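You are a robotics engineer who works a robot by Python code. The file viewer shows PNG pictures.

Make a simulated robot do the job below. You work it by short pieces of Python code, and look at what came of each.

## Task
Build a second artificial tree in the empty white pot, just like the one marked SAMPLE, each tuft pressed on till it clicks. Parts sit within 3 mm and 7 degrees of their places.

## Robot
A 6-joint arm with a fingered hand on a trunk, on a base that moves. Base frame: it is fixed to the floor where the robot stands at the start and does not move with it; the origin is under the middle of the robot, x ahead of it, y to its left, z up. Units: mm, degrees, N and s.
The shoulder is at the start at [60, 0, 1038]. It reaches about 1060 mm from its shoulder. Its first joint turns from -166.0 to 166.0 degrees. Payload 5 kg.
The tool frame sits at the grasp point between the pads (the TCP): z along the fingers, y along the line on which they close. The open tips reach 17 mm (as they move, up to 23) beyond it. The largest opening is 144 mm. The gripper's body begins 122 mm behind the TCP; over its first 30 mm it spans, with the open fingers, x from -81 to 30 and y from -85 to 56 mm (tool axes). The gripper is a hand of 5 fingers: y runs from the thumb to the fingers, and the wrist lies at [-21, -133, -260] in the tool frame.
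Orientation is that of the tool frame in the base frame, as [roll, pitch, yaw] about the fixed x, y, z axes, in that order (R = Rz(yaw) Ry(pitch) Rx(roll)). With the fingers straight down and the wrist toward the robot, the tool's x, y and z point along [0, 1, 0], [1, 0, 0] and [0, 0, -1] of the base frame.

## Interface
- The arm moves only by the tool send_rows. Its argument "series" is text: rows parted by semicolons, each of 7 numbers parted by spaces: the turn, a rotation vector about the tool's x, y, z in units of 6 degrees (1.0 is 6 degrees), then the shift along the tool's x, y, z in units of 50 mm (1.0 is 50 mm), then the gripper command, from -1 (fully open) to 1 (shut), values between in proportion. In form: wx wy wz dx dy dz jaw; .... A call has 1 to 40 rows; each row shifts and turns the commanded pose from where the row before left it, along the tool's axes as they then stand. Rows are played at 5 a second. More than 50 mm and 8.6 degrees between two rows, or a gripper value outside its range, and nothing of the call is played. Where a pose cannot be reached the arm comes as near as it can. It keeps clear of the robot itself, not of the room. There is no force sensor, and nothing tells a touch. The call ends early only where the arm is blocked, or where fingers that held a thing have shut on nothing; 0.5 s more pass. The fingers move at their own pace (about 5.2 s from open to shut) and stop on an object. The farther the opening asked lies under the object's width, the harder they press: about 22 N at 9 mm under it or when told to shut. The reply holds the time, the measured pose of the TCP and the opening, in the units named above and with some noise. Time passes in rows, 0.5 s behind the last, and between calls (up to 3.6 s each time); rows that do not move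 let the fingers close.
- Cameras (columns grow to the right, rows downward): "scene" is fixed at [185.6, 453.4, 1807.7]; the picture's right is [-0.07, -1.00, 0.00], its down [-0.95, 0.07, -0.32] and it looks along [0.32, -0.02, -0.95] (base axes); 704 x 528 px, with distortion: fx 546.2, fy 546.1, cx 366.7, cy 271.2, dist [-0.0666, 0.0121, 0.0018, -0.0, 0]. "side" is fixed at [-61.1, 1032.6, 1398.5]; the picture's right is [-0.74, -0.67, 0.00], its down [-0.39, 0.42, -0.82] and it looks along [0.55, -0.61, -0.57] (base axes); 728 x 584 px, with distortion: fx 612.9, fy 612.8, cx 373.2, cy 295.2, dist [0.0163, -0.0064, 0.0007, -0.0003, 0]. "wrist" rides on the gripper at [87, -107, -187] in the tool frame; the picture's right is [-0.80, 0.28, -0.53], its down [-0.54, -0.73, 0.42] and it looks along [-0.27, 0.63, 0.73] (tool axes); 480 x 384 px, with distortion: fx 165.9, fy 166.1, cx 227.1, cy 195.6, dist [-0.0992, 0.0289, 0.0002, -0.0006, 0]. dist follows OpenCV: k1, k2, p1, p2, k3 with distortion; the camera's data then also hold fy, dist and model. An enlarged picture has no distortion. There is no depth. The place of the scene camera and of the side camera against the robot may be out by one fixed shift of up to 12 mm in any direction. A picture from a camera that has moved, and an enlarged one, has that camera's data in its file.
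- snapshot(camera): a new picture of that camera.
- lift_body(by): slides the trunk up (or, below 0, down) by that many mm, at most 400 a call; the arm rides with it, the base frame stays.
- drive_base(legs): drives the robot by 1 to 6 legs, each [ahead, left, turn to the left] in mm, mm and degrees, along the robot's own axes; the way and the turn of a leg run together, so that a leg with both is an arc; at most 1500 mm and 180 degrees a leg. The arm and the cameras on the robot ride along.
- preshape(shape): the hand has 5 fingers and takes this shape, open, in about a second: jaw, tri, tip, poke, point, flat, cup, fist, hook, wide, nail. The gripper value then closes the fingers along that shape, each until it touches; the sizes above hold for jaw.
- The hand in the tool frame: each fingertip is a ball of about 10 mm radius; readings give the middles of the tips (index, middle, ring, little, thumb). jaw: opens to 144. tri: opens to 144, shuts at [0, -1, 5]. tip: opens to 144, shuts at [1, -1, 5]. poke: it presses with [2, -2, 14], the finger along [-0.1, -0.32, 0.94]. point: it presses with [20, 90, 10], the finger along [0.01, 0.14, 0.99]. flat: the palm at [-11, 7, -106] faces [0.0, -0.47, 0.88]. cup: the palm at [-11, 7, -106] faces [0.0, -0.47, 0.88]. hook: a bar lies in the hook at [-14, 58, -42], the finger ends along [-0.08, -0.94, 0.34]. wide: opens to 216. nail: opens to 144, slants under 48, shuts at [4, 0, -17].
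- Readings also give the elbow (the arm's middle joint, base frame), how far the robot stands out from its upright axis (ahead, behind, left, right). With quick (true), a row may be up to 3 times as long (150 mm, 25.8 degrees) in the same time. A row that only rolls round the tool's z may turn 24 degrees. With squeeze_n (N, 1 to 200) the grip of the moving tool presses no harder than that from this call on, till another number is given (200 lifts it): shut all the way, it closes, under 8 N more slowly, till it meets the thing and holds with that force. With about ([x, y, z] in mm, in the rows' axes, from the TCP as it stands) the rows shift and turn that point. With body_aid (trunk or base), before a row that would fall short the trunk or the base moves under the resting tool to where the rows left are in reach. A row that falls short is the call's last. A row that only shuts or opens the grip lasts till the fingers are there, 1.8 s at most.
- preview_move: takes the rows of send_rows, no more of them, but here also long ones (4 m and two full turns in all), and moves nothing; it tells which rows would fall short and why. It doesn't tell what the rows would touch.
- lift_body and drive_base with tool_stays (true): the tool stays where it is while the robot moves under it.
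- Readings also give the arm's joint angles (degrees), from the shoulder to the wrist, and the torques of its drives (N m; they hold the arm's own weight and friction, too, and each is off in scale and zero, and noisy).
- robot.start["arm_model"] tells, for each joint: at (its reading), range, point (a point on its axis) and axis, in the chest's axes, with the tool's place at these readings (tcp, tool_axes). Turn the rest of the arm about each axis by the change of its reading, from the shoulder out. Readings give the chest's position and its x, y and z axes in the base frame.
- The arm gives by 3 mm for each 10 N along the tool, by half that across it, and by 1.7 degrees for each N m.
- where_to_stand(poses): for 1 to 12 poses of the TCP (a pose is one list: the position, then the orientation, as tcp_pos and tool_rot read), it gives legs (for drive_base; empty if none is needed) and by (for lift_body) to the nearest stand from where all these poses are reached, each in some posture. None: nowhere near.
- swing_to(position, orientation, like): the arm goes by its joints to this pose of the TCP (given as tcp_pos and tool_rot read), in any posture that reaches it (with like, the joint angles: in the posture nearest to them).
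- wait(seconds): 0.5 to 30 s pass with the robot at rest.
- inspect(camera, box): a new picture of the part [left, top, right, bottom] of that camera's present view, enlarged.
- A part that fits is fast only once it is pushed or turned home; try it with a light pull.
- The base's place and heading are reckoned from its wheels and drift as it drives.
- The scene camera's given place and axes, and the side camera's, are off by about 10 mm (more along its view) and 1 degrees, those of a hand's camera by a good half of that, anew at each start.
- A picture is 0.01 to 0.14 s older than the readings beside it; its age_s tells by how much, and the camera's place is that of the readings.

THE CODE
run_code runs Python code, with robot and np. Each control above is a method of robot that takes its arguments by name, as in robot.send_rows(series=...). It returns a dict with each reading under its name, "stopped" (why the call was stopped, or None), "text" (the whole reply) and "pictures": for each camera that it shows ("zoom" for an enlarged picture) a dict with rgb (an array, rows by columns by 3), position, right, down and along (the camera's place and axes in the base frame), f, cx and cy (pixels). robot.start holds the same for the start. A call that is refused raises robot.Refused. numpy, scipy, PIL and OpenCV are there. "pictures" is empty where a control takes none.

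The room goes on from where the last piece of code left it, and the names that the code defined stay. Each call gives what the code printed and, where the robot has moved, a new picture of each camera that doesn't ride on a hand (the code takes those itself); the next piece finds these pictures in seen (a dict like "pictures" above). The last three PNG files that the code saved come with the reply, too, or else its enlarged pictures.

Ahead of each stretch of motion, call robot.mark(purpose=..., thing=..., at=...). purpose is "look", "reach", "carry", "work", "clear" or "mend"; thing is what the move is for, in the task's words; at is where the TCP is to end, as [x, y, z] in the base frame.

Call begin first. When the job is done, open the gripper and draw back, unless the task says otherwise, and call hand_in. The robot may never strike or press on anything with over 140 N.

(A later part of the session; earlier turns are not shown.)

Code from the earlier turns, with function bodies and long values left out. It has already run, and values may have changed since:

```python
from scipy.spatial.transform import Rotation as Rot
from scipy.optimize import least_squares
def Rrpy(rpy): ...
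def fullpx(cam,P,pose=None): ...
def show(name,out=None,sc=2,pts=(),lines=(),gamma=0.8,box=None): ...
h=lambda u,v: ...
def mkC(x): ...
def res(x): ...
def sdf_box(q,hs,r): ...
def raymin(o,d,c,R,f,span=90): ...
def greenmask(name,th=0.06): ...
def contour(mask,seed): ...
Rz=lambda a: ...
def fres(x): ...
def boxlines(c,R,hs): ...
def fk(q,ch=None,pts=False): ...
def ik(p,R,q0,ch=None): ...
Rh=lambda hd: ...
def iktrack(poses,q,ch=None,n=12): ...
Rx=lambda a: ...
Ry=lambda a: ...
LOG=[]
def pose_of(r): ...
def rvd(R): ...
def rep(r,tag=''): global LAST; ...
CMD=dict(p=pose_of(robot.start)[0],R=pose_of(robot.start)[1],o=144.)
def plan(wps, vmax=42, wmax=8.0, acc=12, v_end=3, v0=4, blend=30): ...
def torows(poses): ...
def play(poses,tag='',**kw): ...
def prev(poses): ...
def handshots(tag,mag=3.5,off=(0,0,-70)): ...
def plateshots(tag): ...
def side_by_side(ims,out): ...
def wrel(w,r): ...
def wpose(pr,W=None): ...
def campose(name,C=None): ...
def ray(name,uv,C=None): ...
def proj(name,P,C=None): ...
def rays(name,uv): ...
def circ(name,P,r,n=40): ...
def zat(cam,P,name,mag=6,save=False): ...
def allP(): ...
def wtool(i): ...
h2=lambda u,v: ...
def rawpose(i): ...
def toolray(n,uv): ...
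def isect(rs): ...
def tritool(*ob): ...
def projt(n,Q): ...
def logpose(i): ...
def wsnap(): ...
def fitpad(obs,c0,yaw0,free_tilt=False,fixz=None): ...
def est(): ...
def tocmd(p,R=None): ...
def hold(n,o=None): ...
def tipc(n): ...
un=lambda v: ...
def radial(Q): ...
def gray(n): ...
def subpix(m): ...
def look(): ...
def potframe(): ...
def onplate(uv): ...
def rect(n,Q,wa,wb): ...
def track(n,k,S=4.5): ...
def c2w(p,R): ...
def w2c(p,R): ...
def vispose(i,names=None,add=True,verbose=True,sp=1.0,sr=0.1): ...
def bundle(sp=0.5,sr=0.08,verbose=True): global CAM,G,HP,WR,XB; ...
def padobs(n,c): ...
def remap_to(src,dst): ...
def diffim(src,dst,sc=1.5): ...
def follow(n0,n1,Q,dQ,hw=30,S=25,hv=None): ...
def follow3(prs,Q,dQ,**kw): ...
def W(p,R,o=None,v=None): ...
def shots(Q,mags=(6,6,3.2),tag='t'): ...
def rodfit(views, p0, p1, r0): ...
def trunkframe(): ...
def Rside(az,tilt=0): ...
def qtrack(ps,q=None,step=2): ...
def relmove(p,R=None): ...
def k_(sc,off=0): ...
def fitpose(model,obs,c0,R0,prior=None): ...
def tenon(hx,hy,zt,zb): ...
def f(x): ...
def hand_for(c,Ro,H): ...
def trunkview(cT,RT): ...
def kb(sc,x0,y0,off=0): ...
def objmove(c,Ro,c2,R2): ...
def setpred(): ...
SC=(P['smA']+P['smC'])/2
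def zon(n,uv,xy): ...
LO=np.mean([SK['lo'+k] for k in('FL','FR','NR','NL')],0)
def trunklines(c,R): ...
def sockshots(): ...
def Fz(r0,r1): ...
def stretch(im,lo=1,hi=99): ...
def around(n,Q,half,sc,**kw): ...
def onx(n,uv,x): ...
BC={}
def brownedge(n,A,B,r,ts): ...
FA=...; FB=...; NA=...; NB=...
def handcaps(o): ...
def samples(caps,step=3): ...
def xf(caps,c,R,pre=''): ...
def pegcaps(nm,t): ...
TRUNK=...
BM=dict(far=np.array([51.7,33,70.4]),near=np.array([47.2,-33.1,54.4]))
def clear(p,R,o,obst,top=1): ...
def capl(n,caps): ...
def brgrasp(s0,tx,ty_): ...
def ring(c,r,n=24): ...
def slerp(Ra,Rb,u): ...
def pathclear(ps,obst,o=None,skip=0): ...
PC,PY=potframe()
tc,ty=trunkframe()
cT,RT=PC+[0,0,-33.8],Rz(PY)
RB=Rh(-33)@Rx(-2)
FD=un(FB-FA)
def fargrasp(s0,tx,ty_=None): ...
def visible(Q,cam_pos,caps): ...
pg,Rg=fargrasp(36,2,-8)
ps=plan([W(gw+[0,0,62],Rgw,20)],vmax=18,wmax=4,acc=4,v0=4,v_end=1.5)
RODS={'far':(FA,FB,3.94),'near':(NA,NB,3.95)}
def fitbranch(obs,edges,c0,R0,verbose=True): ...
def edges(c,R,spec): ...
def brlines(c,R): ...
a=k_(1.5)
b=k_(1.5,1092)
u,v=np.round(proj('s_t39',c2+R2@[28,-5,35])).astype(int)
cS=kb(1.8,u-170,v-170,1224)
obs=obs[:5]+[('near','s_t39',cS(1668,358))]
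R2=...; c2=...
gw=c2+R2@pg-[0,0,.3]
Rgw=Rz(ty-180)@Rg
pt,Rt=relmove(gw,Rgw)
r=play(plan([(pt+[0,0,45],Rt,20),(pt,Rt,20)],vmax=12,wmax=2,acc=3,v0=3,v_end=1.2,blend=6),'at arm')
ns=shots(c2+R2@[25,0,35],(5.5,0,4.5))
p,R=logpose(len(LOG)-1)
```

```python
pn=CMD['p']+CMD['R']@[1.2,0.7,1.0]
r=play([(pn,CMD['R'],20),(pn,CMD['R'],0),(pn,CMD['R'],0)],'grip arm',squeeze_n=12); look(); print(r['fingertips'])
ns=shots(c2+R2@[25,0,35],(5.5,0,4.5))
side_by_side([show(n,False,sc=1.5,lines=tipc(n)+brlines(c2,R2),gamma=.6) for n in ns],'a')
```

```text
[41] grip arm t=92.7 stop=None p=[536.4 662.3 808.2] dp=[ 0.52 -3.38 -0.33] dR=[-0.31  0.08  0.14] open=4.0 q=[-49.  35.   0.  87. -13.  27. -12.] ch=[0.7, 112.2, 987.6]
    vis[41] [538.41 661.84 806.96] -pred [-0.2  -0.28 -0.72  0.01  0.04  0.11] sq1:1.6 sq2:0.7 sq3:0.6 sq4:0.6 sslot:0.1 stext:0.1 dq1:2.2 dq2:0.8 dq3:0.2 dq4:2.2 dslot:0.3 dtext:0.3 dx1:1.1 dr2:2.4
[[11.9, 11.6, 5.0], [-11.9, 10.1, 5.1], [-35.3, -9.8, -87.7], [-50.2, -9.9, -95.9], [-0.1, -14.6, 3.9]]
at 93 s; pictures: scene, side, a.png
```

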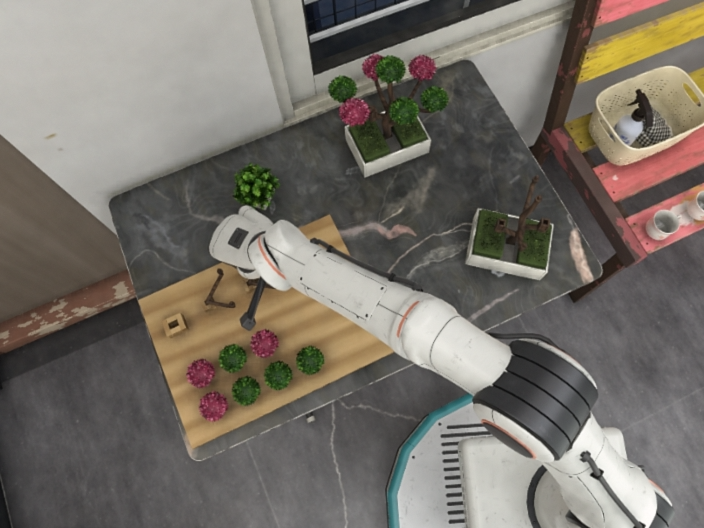

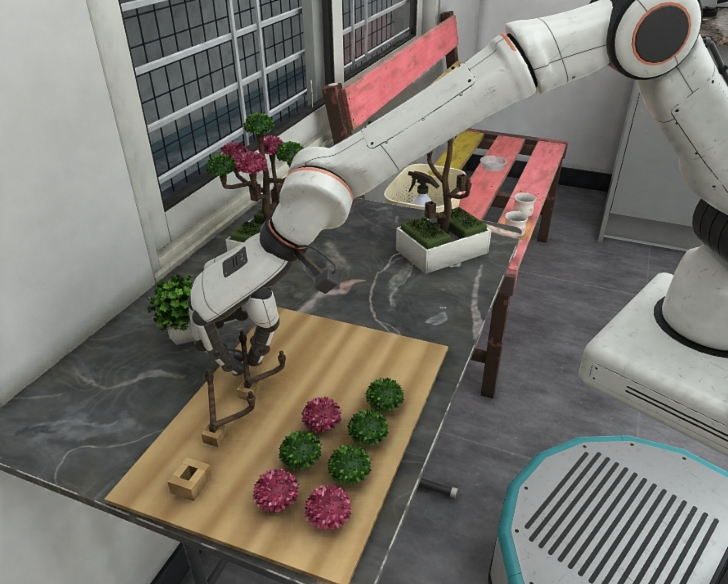

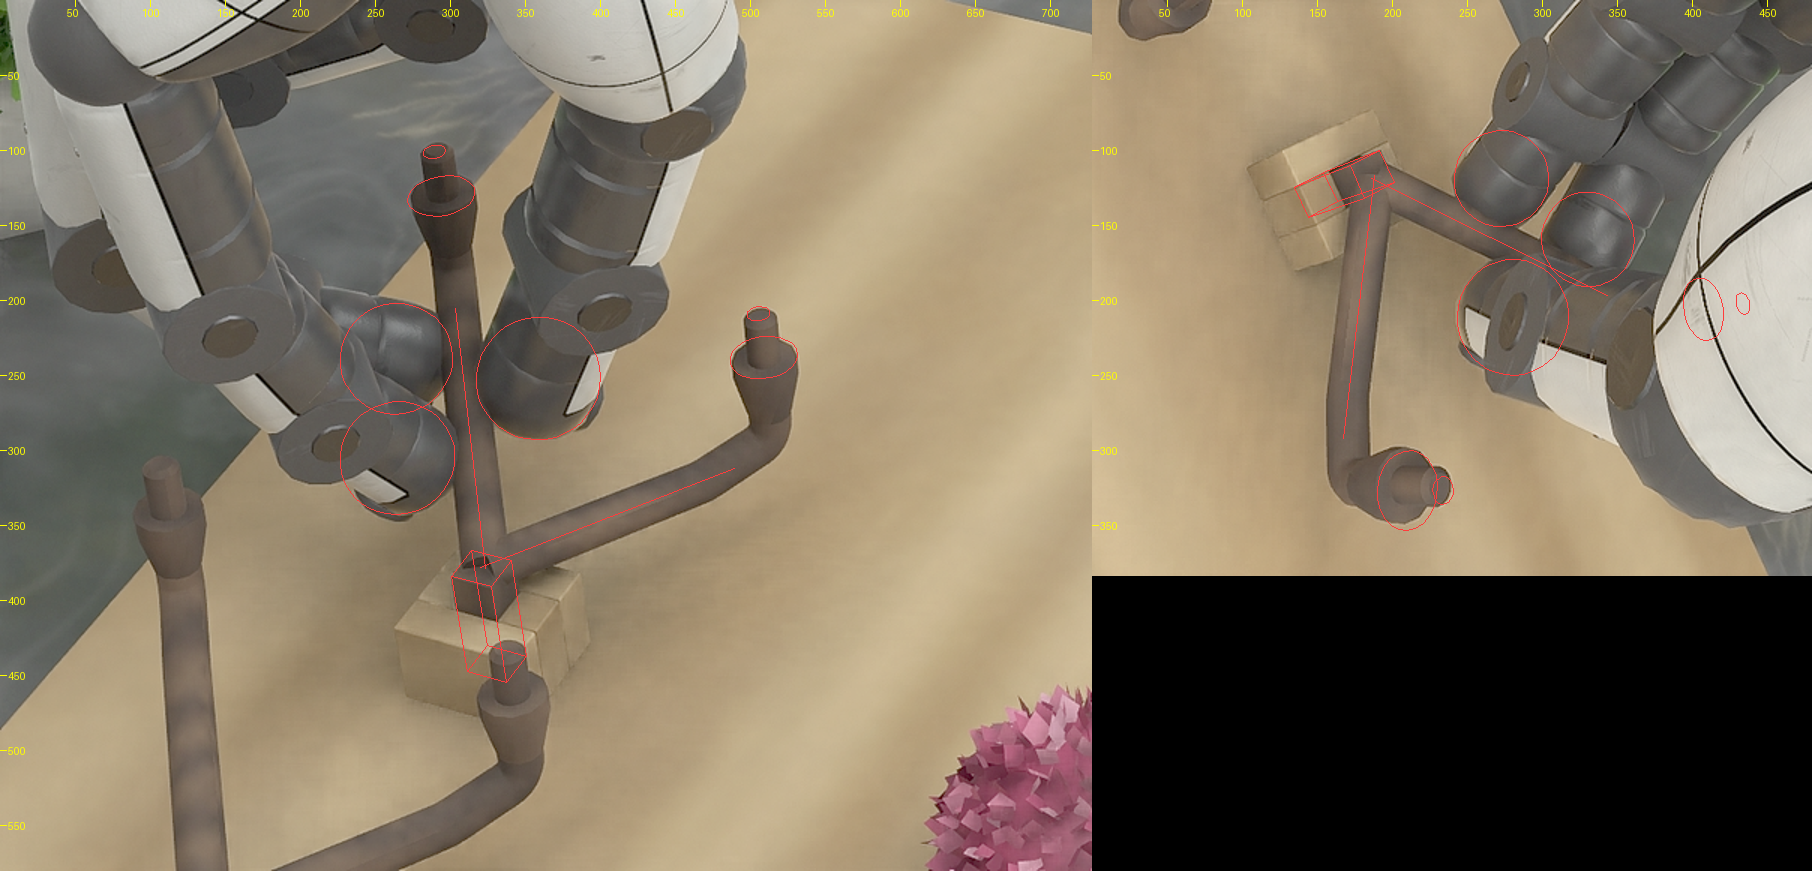

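```python
robot.mark(purpose='carry',thing='first branch',at=list(np.round(cT+RT@(LO-[0,0,16]+pg))))
r=play(plan([(CMD['p']+[0,0,18],None,0,4),(CMD['p']+[0,0,62],None,0,14)],vmax=14,acc=4,v0=1.5,v_end=2),'lift branch'); look(); print(r['fingertips'])
cB,RBr=c2+[0,0,62],R2
ns=shots(cB+RBr@[25,0,35],(6,6,5))
side_by_side([show(n,False,sc=1.5,lines=tipc(n)+brlines(cB,RBr),gamma=.6) for n in(ns[0],ns[2])],'a')
side_by_side([around(n,cB+[0,0,12],55,6,gamma=.5,pr=True) for n in ns],'b')
```

```text
[42] lift branch t=95.2 stop=None p=[537.  663.7 868.5] dp=[ 1.12 -1.98 -2.03] dR=[-0.31  0.08  0.14] open=3.6 q=[-49.  31.   0.  84. -14.  35. -15.] ch=[0.7, 112.1, 987.6]
    vis[42] [537.91 662.52 869.04] -pred [-0.66  0.32 -0.64 -0.    0.05  0.11] sq1:1.6 sq2:0.7 sq3:0.5 sq4:0.4 sslot:0.1 stext:0.2 dq1:2.7 dq2:1.0 dq3:0.2 dslot:0.6 dtext:0.3 dx1:1.0 dr2:2.6
[[12.6, 11.0, 6.1], [-11.9, 10.1, 5.1], [-35.7, -5.9, -94.0], [-52.1, -8.5, -100.0], [-0.1, -14.6, 3.9]]
d_t42 origin 268 375 sc 6
s_t42 origin 239 264 sc 6
w_t42 origin 101 59 sc 6
at 95 s; pictures: scene, side, a.png, b.png
```

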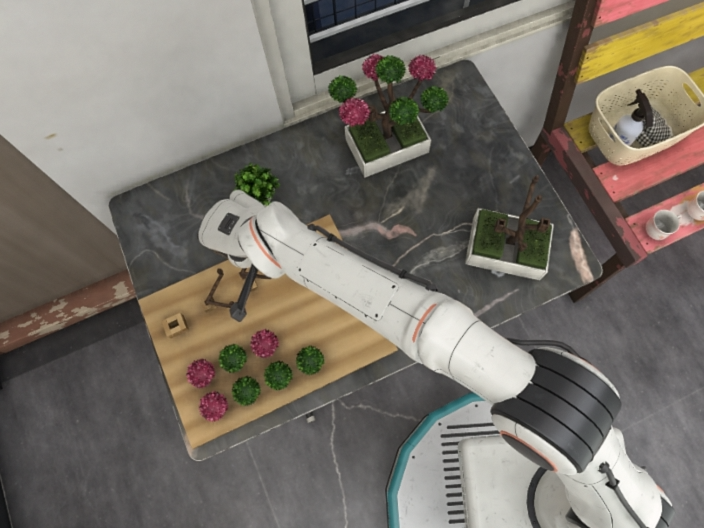

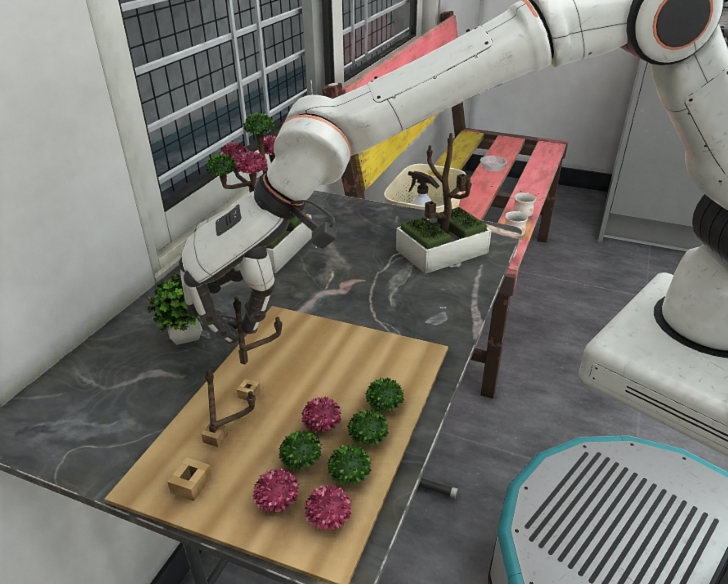

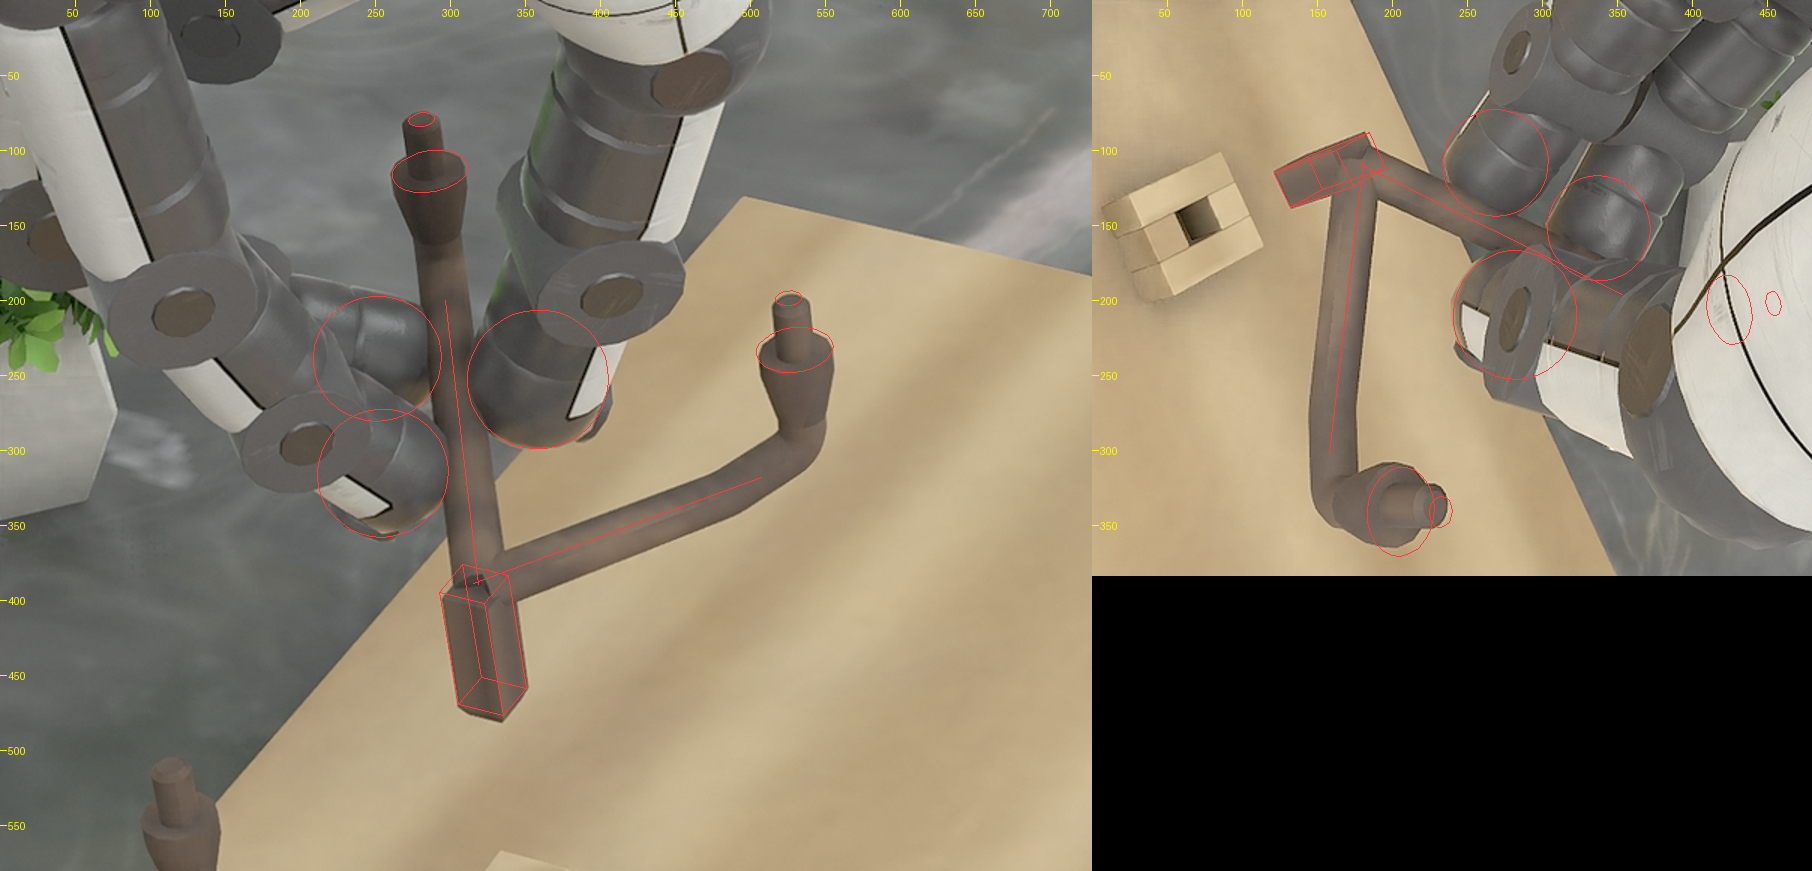

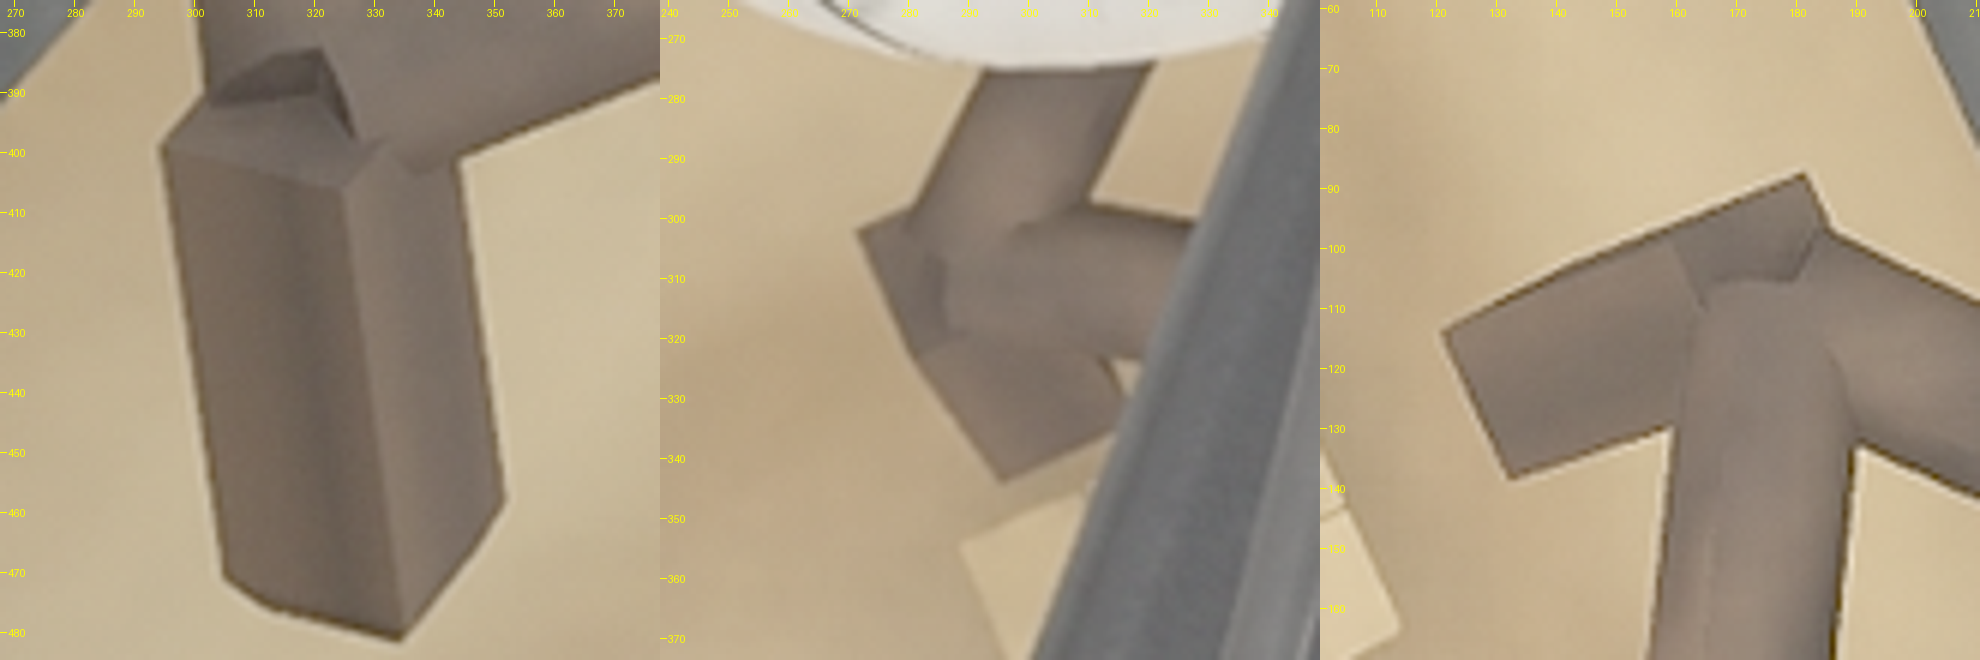

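```python
a=kb(6,268,375);b=kb(6,239,264,660);c_=kb(6,101,59,1320)
ten=[('tFL','d_t42',a(157,146)),('tNL','d_t42',a(343,188)),('bFL','d_t42',a(222,577)),('bNR','d_t42',a(508,499)),('bNL','d_t42',a(405,622)),
('tFL','s_t42',b(854,231)),('tNL','s_t42',b(915,360)),('bNL','s_t42',b(1003,485)),('tFL','w_t42',c_(1806,171)),('tNL','w_t42',c_(1665,228)),('bNL','w_t42',c_(1439,331)),('bNR','w_t42',c_(1509,482))]
pg_=[('far','d_t42',k_(1.5)(421,121)),('near','d_t42',k_(1.5)(790,302)),('near','w_t42',k_(1.5,1092)(1435,506))]
def bten(hx,hy,zb): return {t+n:np.array([sx*hx,sy*hy,z]) for t,z in(('t',24.05),('b',zb)) for n,sx,sy in(('FL',-1,1),('NL',-1,-1),('NR',1,-1),('FR',1,1))}
def f(x):
    M=bten(*x[6:]);R=Rot.from_rotvec(np.radians(x[3:6])).as_matrix()@Rz(ty-180)
    return np.concatenate([proj(n,cB+x[:3]+R@M[k])-uv for k,n,uv in ten])
s=least_squares(f,[0,0,0,0,0,0,3.5,4,1.5],loss='soft_l1'); print(s.x,np.round(np.linalg.norm(s.fun.reshape(-1,2),axis=1),1),np.sqrt(np.diag(np.linalg.inv(s.jac.T@s.jac))))
BM.update(bten(*s.x[6:]))
cB1,RB1=fitbranch(ten+pg_,edges(cB,RBr,[('near','d_t42',.3,.8),('near','w_t42',.3,.8)]),cB,RBr); print(cB1-cB,rvd(RB1@Rz(ty-180).T))
cB,RBr=cB1,RB1
p,R=logpose(42); BH=(R.T@(cB-p),R.T@RBr)
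SLO=cT+RT@LO
ph,Rh_=hand_for(SLO+[0,0,12],Rz(PY),BH); print(ph,Rh_)
Rw=lambda u:Rz(-219*u)@slerp(R,Rz(219)@Rh_,u)
out=Rz(PY)@[1,0,0]
ps=plan([W(np.array([535,600,930]),Rw(.12)),W(np.array([545,470,975]),Rw(.5)),W(ph+out*75+[0,0,45],Rw(1)),W(ph,Rh_,None,14)],vmax=40,wmax=8.2,acc=8,blend=35,v0=4,v_end=1.5)
prev(ps); q=qtrack(ps,step=3); pathclear(ps,xf(TRUNK,cT,RT))
```

```text
[-0.12  0.02 -0.71  0.6   0.17  0.5   3.92  4.06  2.27] [0.3 0.5 0.3 0.5 0.1 1.  1.4 1.3 0.7 3.3 0.8 0.4] [0.28 0.2  0.36 0.77 0.96 1.37 0.15 0.1  0.46]
  res dtFL:0.9 dtNL:1.4 dbFL:0.7 dbNR:0.5 dbNL:0.5 stFL:1.7 stNL:2.4 sbNL:1.2 wtFL:0.2 wtNL:2.2 wbNL:1.0 wbNR:0.5 dfar:0.4 dnear:0.4 wnear:2.1 edge 0.12 sd [0.2  0.17 0.21 0.43 0.38 0.44]
[-0.19 -0.11 -0.59] [-0.32  0.24  0.14]
[559.08 218.06 928.29] [[ 0.29 -0.96 -0.01]
 [-0.95 -0.29  0.14]
 [-0.14 -0.03 -0.99]]
37 would fall short: row 23, 24, 25, 27 (row 23: joint 5 at its end (1 is at the shoulder); short by 5.0 mm and 3.0 degrees; another posture of the arm reaches the last pose; with body_aid the robot looks for a place from which the rows are in reach)
fingertips at the last pose, as now bent (base frame): [[550.0, 205.0, 920.0], [543.0, 229.0, 925.0], [553.0, 242.0, 1026.0], [551.0, 257.0, 1035.0], [570.0, 224.0, 925.0]]
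0 [536. 662. 874.] [-50.  31.  84. -17.  35. -10.] 0.0 dq 5.0 wrist [ 451.  570. 1139.]
3 [534. 627. 908.] [-51.  25.  87. -33.  42.  12.] 0.0 dq 9.0 wrist [ 429.  560. 1173.]
6 [534. 581. 938.] [-53.  23.  86. -50.  59.  36.] 0.0 dq 7.0 wrist [ 411.  562. 1203.]
9 [537. 543. 952.] [-53.  25.  81. -60.  79.  50.] 0.0 dq 7.0 wrist [ 417.  577. 1216.]
12 [540. 505. 965.] [-52.  29.  74. -67. 100.  57.] 0.0 dq 7.0 wrist [ 445.  586. 1229.]
15 [544. 467. 975.] [-48.  33.  65. -74. 121.  61.] 0.0 dq 7.0 wrist [ 490.  580. 1240.]
18 [552. 427. 975.] [-43.  38.  58. -81. 141.  64.] 0.0 dq 7.0 wrist [ 550.  552. 1240.]
21 [560. 386. 975.] [-36.  41.  53. -92. 164.  61.] 0.0 dq 9.0 wrist [ 610.  502. 1239.]
24 [567. 346. 974.] [-28.  43.  50. -99. 183.  62.] 26.1 dq 5.0 wrist [ 661.  430. 1238.]
27 [575. 308. 974.] [-21.  42.  52. -97. 191.  72.] 17.9 dq 3.0 wrist [ 695.  349. 1238.]
30 [573. 280. 965.] [-17.  39.  58. -71. 168. 101.] 0.0 dq 11.0 wrist [ 698.  303. 1229.]
33 [564. 248. 945.] [-15.  35.  66. -58. 152. 112.] 0.0 dq 4.0 wrist [ 689.  269. 1209.]
36 [556. 221. 929.] [-12.  33.  72. -53. 144. 116.] 0.0 dq 1.0 wrist [ 681.  243. 1193.]
[(35, 27.5, 'idx2', 'topcol'), (36, 24.6, 'idx2', 'topcol')]
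at 95 s; pictures: scene, side
```

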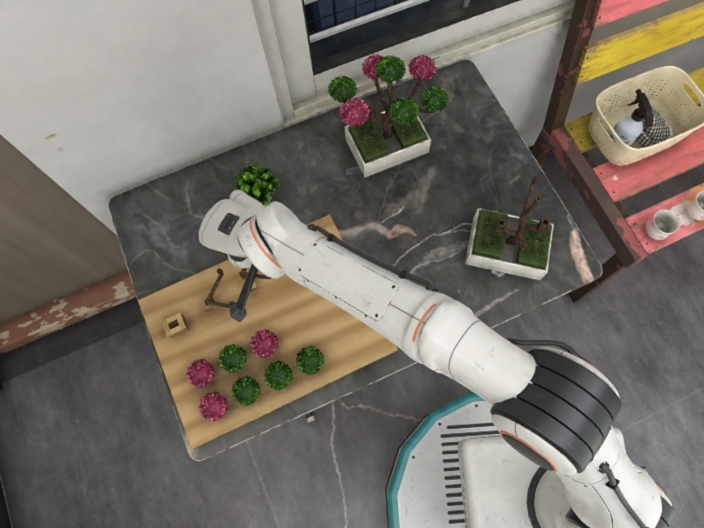

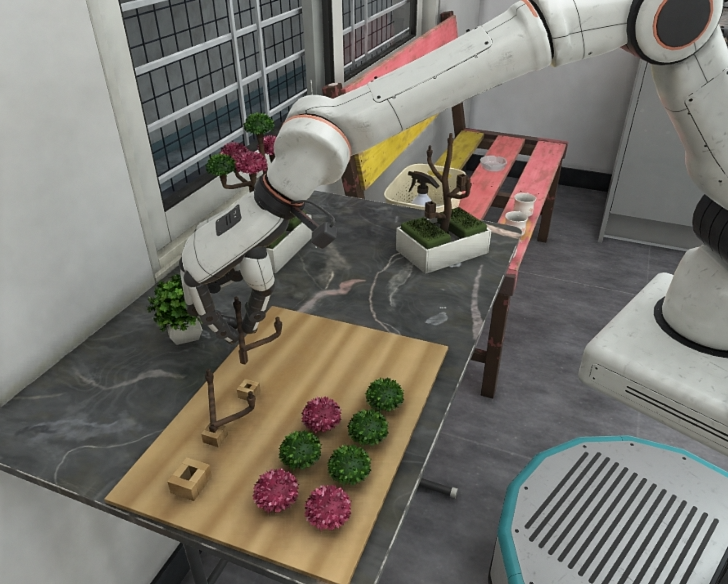

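```python
SAMPLE=[('sample',SC+[0,0,40],SC+[0,0,150],125),('sampletop',SC+[0,0,150],SC+[0,0,215],35)]
ps=plan([W(np.array([530,600,915]),Rw(.12)@Rx(5)),W(np.array([530,470,940]),Rw(.5)@Rx(24)),W(np.array([555,350,950]),Rw(.82)@Rx(20)),W(ph+out*50+[0,0,22],Rw(1)@Rx(4)),W(ph,Rh_,None,14)],vmax=40,wmax=8.0,acc=8,blend=35,v0=4,v_end=1.5)
pv=prev(ps); q=qtrack(ps,step=4); pathclear(ps,xf(TRUNK,cT,RT)+SAMPLE)
assert 'every row is in reach' in pv['text']
r=play(ps,'branch over socket'); look(); print(r['fingertips'])
p,R=logpose(len(LOG)-1); cB,RBr=p+R@BH[0],R@BH[1]; print((cB-SLO)@Rz(PY))
ns=shots(cB+RBr@[20,0,20],(6,6,4.5))
side_by_side([show(n,False,sc=1.5,lines=brlines(cB,RBr)+trunklines(cT,RT),gamma=.6) for n in(ns[0],ns[2])],'a')
side_by_side([around(n,cB+[0,0,3],55,6,gamma=.5,pr=True) for n in ns],'b')
```

```text
36 every row is in reach
fingertips at the last pose, as now bent (base frame): [[550.0, 205.0, 920.0], [544.0, 229.0, 925.0], [553.0, 242.0, 1026.0], [551.0, 257.0, 1035.0], [570.0, 224.0, 925.0]]
0 [535. 662. 873.] [-50.  31.  83. -17.  36. -11.] 0.0 dq 4.0 wrist [ 452.  571. 1139.]
4 [529. 612. 909.] [-51.  27.  84. -36.  52.  15.] 0.0 dq 7.0 wrist [ 434.  568. 1182.]
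8 [527. 562. 924.] [-49.  27.  80. -43.  72.  34.] 0.0 dq 5.0 wrist [ 455.  560. 1207.]
12 [527. 515. 933.] [-45.  28.  75. -45.  91.  48.] 0.0 dq 4.0 wrist [ 498.  534. 1223.]
16 [529. 467. 941.] [-38.  28.  74. -44. 105.  63.] 0.0 dq 5.0 wrist [ 542.  484. 1233.]
20 [540. 412. 946.] [-33.  25.  78. -43. 111.  86.] 0.0 dq 6.0 wrist [ 563.  429. 1237.]
24 [552. 357. 950.] [-27.  23.  80. -40. 115. 109.] 0.0 dq 6.0 wrist [ 584.  370. 1241.]
28 [566. 293. 951.] [-19.  31.  71. -47. 136. 118.] 0.0 dq 5.0 wrist [ 652.  312. 1230.]
32 [565. 249. 941.] [-15.  34.  69. -51. 144. 119.] 0.0 dq 1.0 wrist [ 679.  267. 1210.]
35 [556. 221. 929.] [-12.  33.  72. -53. 144. 116.] 0.0 dq 0.0 wrist [ 681.  243. 1193.]
[(34, 27.8, 'idx2', 'topcol'), (35, 24.6, 'idx2', 'topcol')]
[43] branch over socket t=102.7 stop=None p=[556.2 219.6 928.5] dp=[-0.24 -1.86 -0.08] dR=[-0.14 -0.02 -0.28] open=3.1 q=[-12.  33.   0.  72. -53. 144. 116.] ch=[2.2, 109.2, 988.3]
    vis[43] [558.85 218.18 928.14] -pred [-0.23  0.13 -0.16 -0.04 -0.03 -0.04] sq1:0.1 sq2:2.0 sq3:1.6 sq4:0.5 sslot:0.4 stext:0.5 dq1:1.4 dq2:2.7 dslot:0.7
[[12.2, 11.1, 6.1], [-11.9, 10.1, 5.1], [-35.7, -5.9, -94.0], [-52.1, -8.5, -100.0], [0.8, -14.0, 3.9]]
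[ 0.02  0.25 11.87]
d_t43 origin 360 269 sc 6
s_t43 origin 346 242 sc 6
w_t43 origin 133 83 sc 6
at 103 s; pictures: scene, side, a.png, b.png
```

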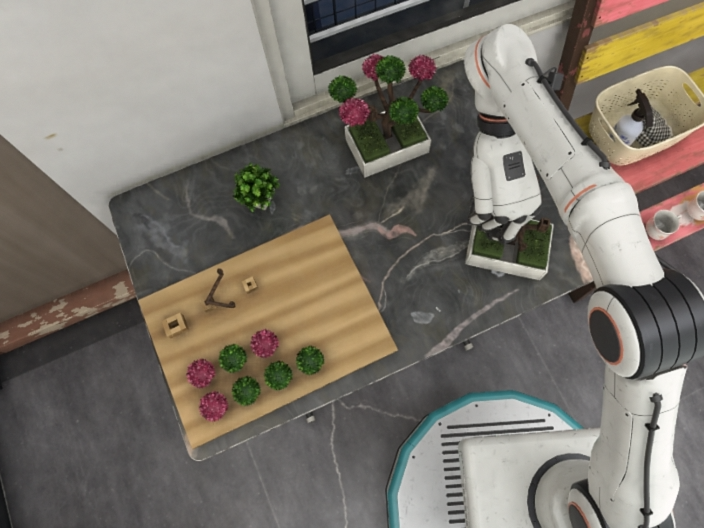

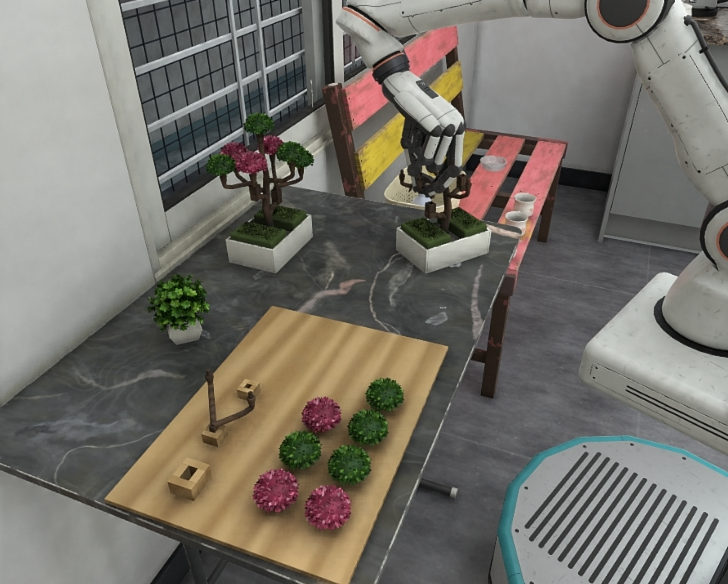

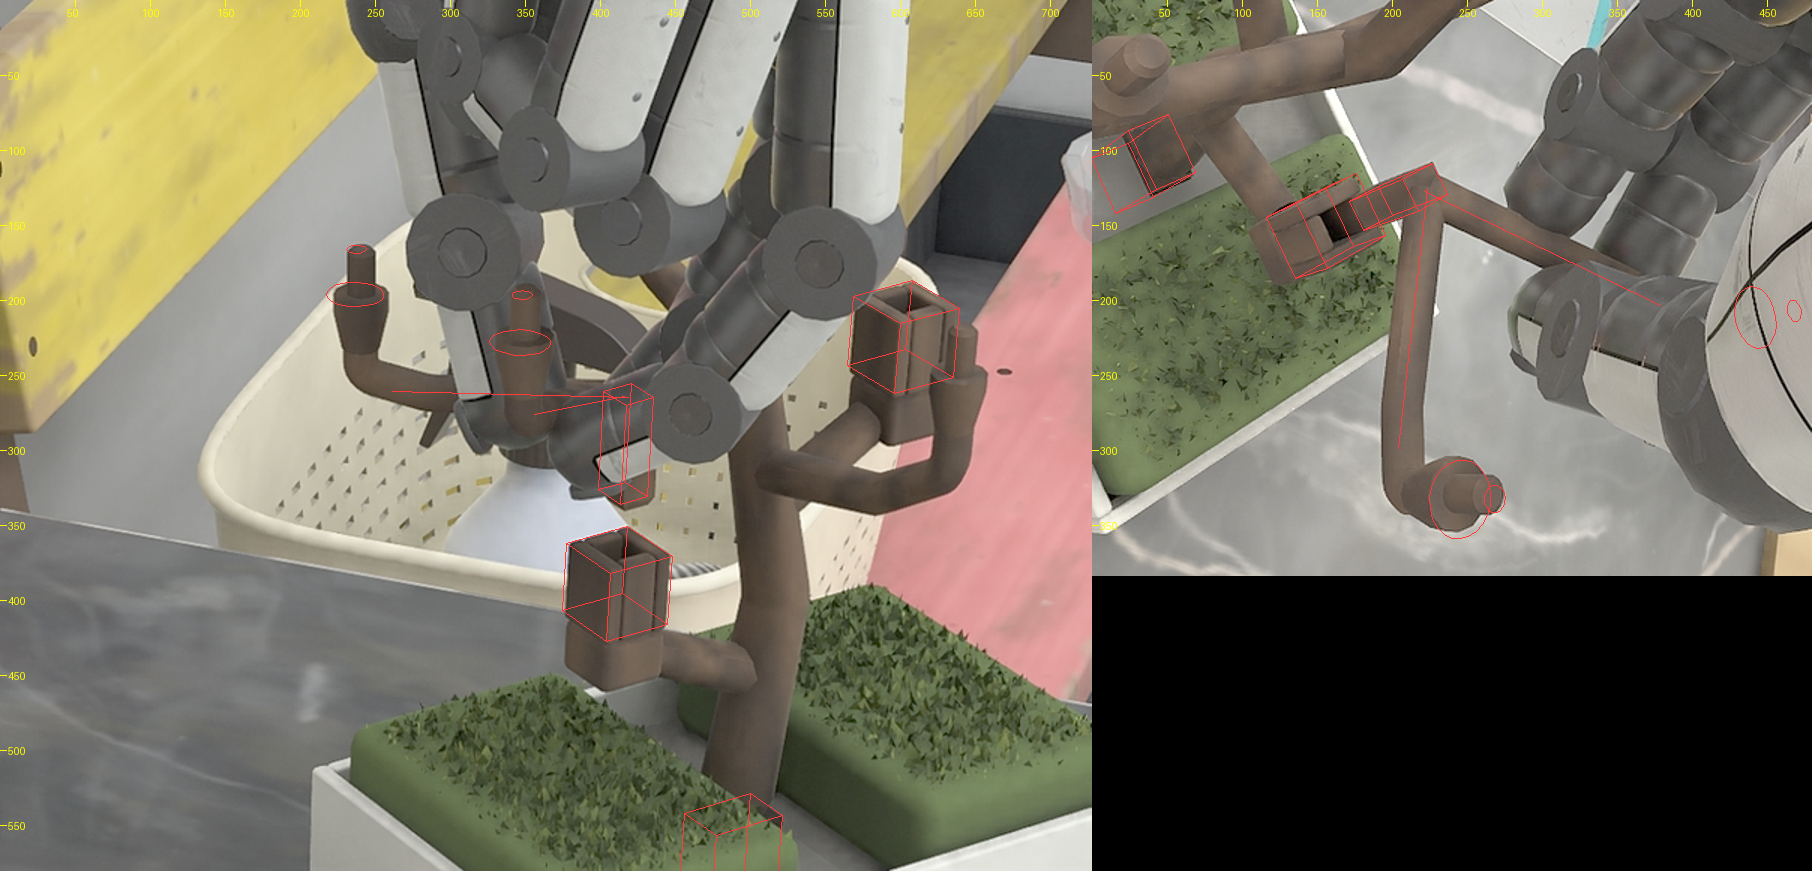

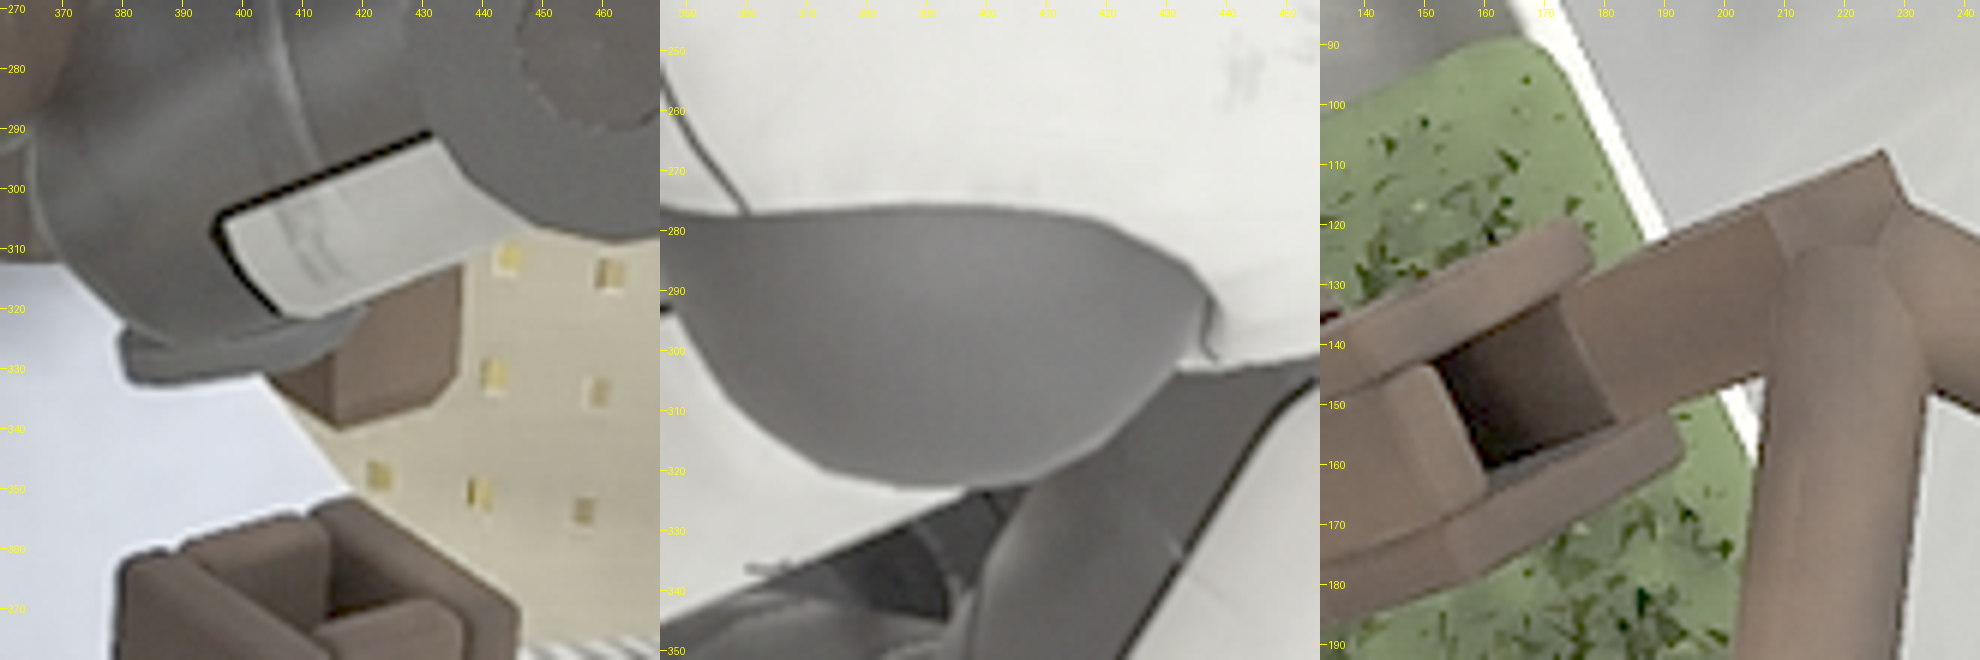

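```python
a=kb(6,360,269);c_=kb(6,133,83,1320)
obs=[('bFR','d_t43',a(333,410)),('bFL','d_t43',a(460,372)),('near','d_t43',k_(1.5)(361,248)),('far','d_t43',k_(1.5)(526,293)),
('tFL','w_t43',c_(1885,147)),('tNL','w_t43',c_(1761,201)),('bNL','w_t43',c_(1556,296)),('bNR','w_t43',c_(1620,425)),('near','w_t43',k_(1.5,1092)(1494,494))]
cB,RBr=fitbranch(obs,edges(cB,RBr,[('near','w_t43',.5,.8)]),cB,RBr); print((cB-SLO)@Rz(PY),rvd(Rz(PY).T@RBr))
def sq(c,R,hx,hy): return np.array([[hx,hy,0],[-hx,hy,0],[-hx,-hy,0],[hx,-hy,0],[hx,hy,0]])@R.T+c
def sockl(S_): return [sq(S_-[0,0,.6],Rz(PY),4.25,4.25),sq(S_-[0,0,.6],Rz(PY),7.9,8.1)]
def sockview(ns,S_,cB,RBr,out='b',half=36,sc=9):
    side_by_side([around(n,S_+[0,0,3],half,sc,gamma=.5,pr=True,lines=sockl(S_)+[sq(cB+RBr@[0,0,2.27],RBr,3.95,4.03)]) for n in ns],out)
sockview(['d_t43','w_t43','s_tr33'],SLO,cB,RBr)
```

```text
res dbFR:1.7 dbFL:2.0 dnear:0.6 dfar:0.4 wtFL:1.1 wtNL:0.4 wbNL:0.7 wbNR:0.3 wnear:1.3 edge 0.14 sd [0.22 0.19 0.2  0.24 0.3  0.29]
[-0.16  0.77 11.35] [ 0.13 -0.64 -0.34]
d_t43 origin 377 322 sc 9
w_t43 origin 135 109 sc 9
s_tr33 origin 154 276 sc 9
at 103 s; pictures: b.png
```

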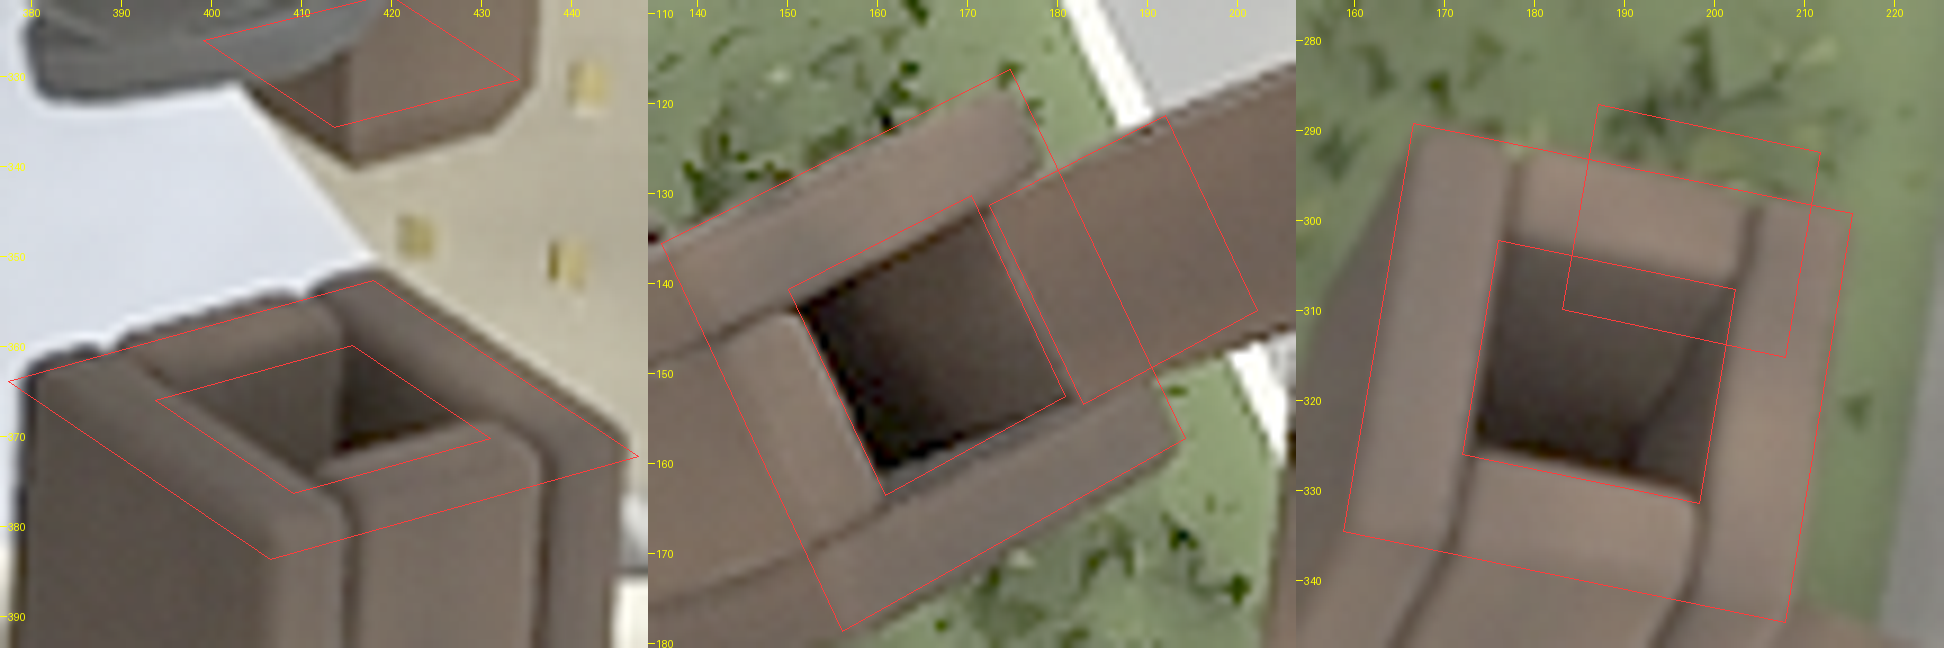

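```python
d=Rz(PY)@[0.4,-1.0,0]+[0,0,-9]
r=play(plan([(CMD['p']+[d[0],d[1],-3],None),(CMD['p']+d,None)],vmax=2.5,wmax=1,acc=1.5,v0=1.5,v_end=1,blend=1),'branch hover'); look()
p,R=logpose(43); BH=(R.T@(cB-p),R.T@RBr)
p,R=logpose(len(LOG)-1); cB,RBr=p+R@BH[0],R@BH[1]; print((cB-SLO)@Rz(PY))
ns=shots(SLO+RBr@[20,0,20],(6,0,4.5)); sockview(ns,SLO,cB,RBr)
```

```text
[44] branch hover t=104.0 stop=None p=[557.2 219.4 920.6] dp=[-0.32 -2.16  1.02] dR=[-0.29  0.14 -0.05] open=3.0 q=[-12.  34.   0.  72. -52. 142. 117.] ch=[2.2, 109.2, 988.3]
    vis[44] [560.19 218.51 919.5 ] -pred [ 0.04  0.37  0.21 -0.07 -0.02 -0.02] sq1:0.5 sq2:1.7 sq3:1.9 sq4:0.3 sslot:0.4 stext:0.4 dq1:0.9 dq2:3.4 dslot:0.0
[ 0.53 -0.43  2.73]
d_t44 origin 377 292 sc 9
w_t44 origin 153 102 sc 9
at 104 s; pictures: scene, side, b.png
```

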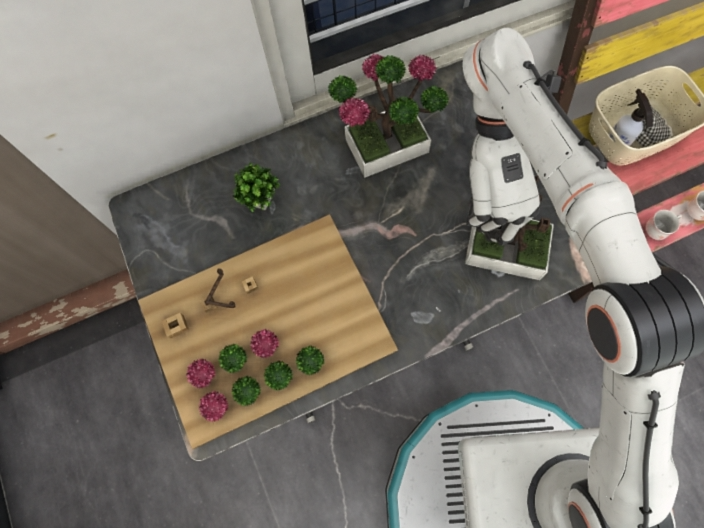

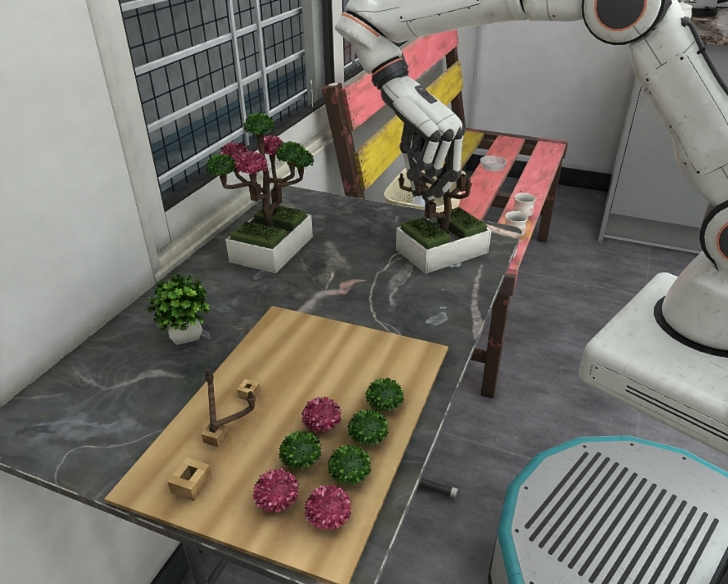

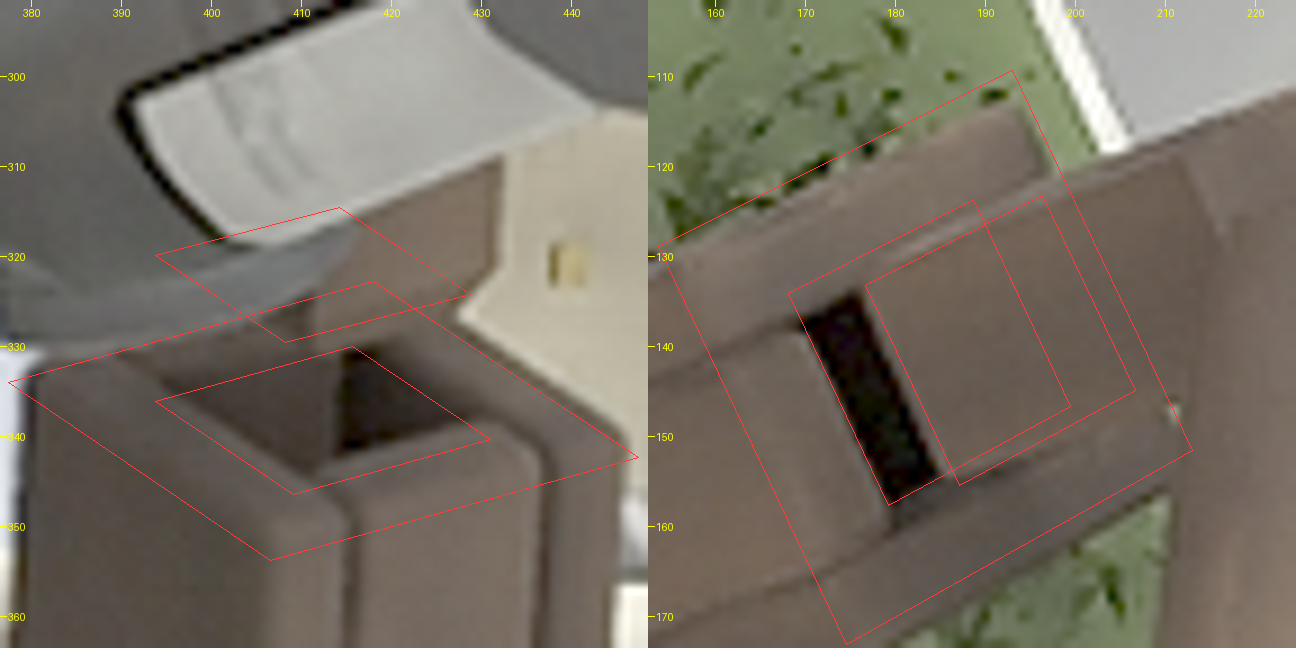

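```python
d=Rz(PY)@[0.2,0,0]
r=play(plan([(CMD['p']+d+[0,0,-2],None),(CMD['p']+d+[0,0,-11],None)],vmax=2,wmax=1,acc=1.5,v0=1.2,v_end=1,blend=1),'branch enter'); look(); print(Fz(LOG[44]['r'],r))
p,R=logpose(len(LOG)-1); cB,RBr=p+R@BH[0],R@BH[1]; print((cB-SLO)@Rz(PY))
ns=shots(SLO+RBr@[20,0,20],(6,0,4.5))
side_by_side([show(n,False,sc=1.5,lines=brlines(cB,RBr)+trunklines(cT,RT),gamma=.6) for n in ns],'a')
```

```text
[45] branch enter t=105.4 stop=None p=[556.4 218.1 907.7] dp=[-1.17 -3.65 -0.88] dR=[-0.29  0.14 -0.05] open=3.0 q=[-12.  34.   0.  73. -50. 139. 119.] ch=[2.2, 109.3, 988.3]
    vis[45] [559.72 217.77 907.3 ] -pred [-0.5  -0.55 -0.99 -0.03 -0.03 -0.03] sq1:0.5 sq2:1.6 sq3:1.8 sq4:0.3 sslot:0.4 stext:0.5 dq1:0.9 dq2:3.4 dslot:0.1
[0.29 0.21 0.17]
[-0.3  -0.19 -9.49]
at 105 s; pictures: scene, side, a.png
```

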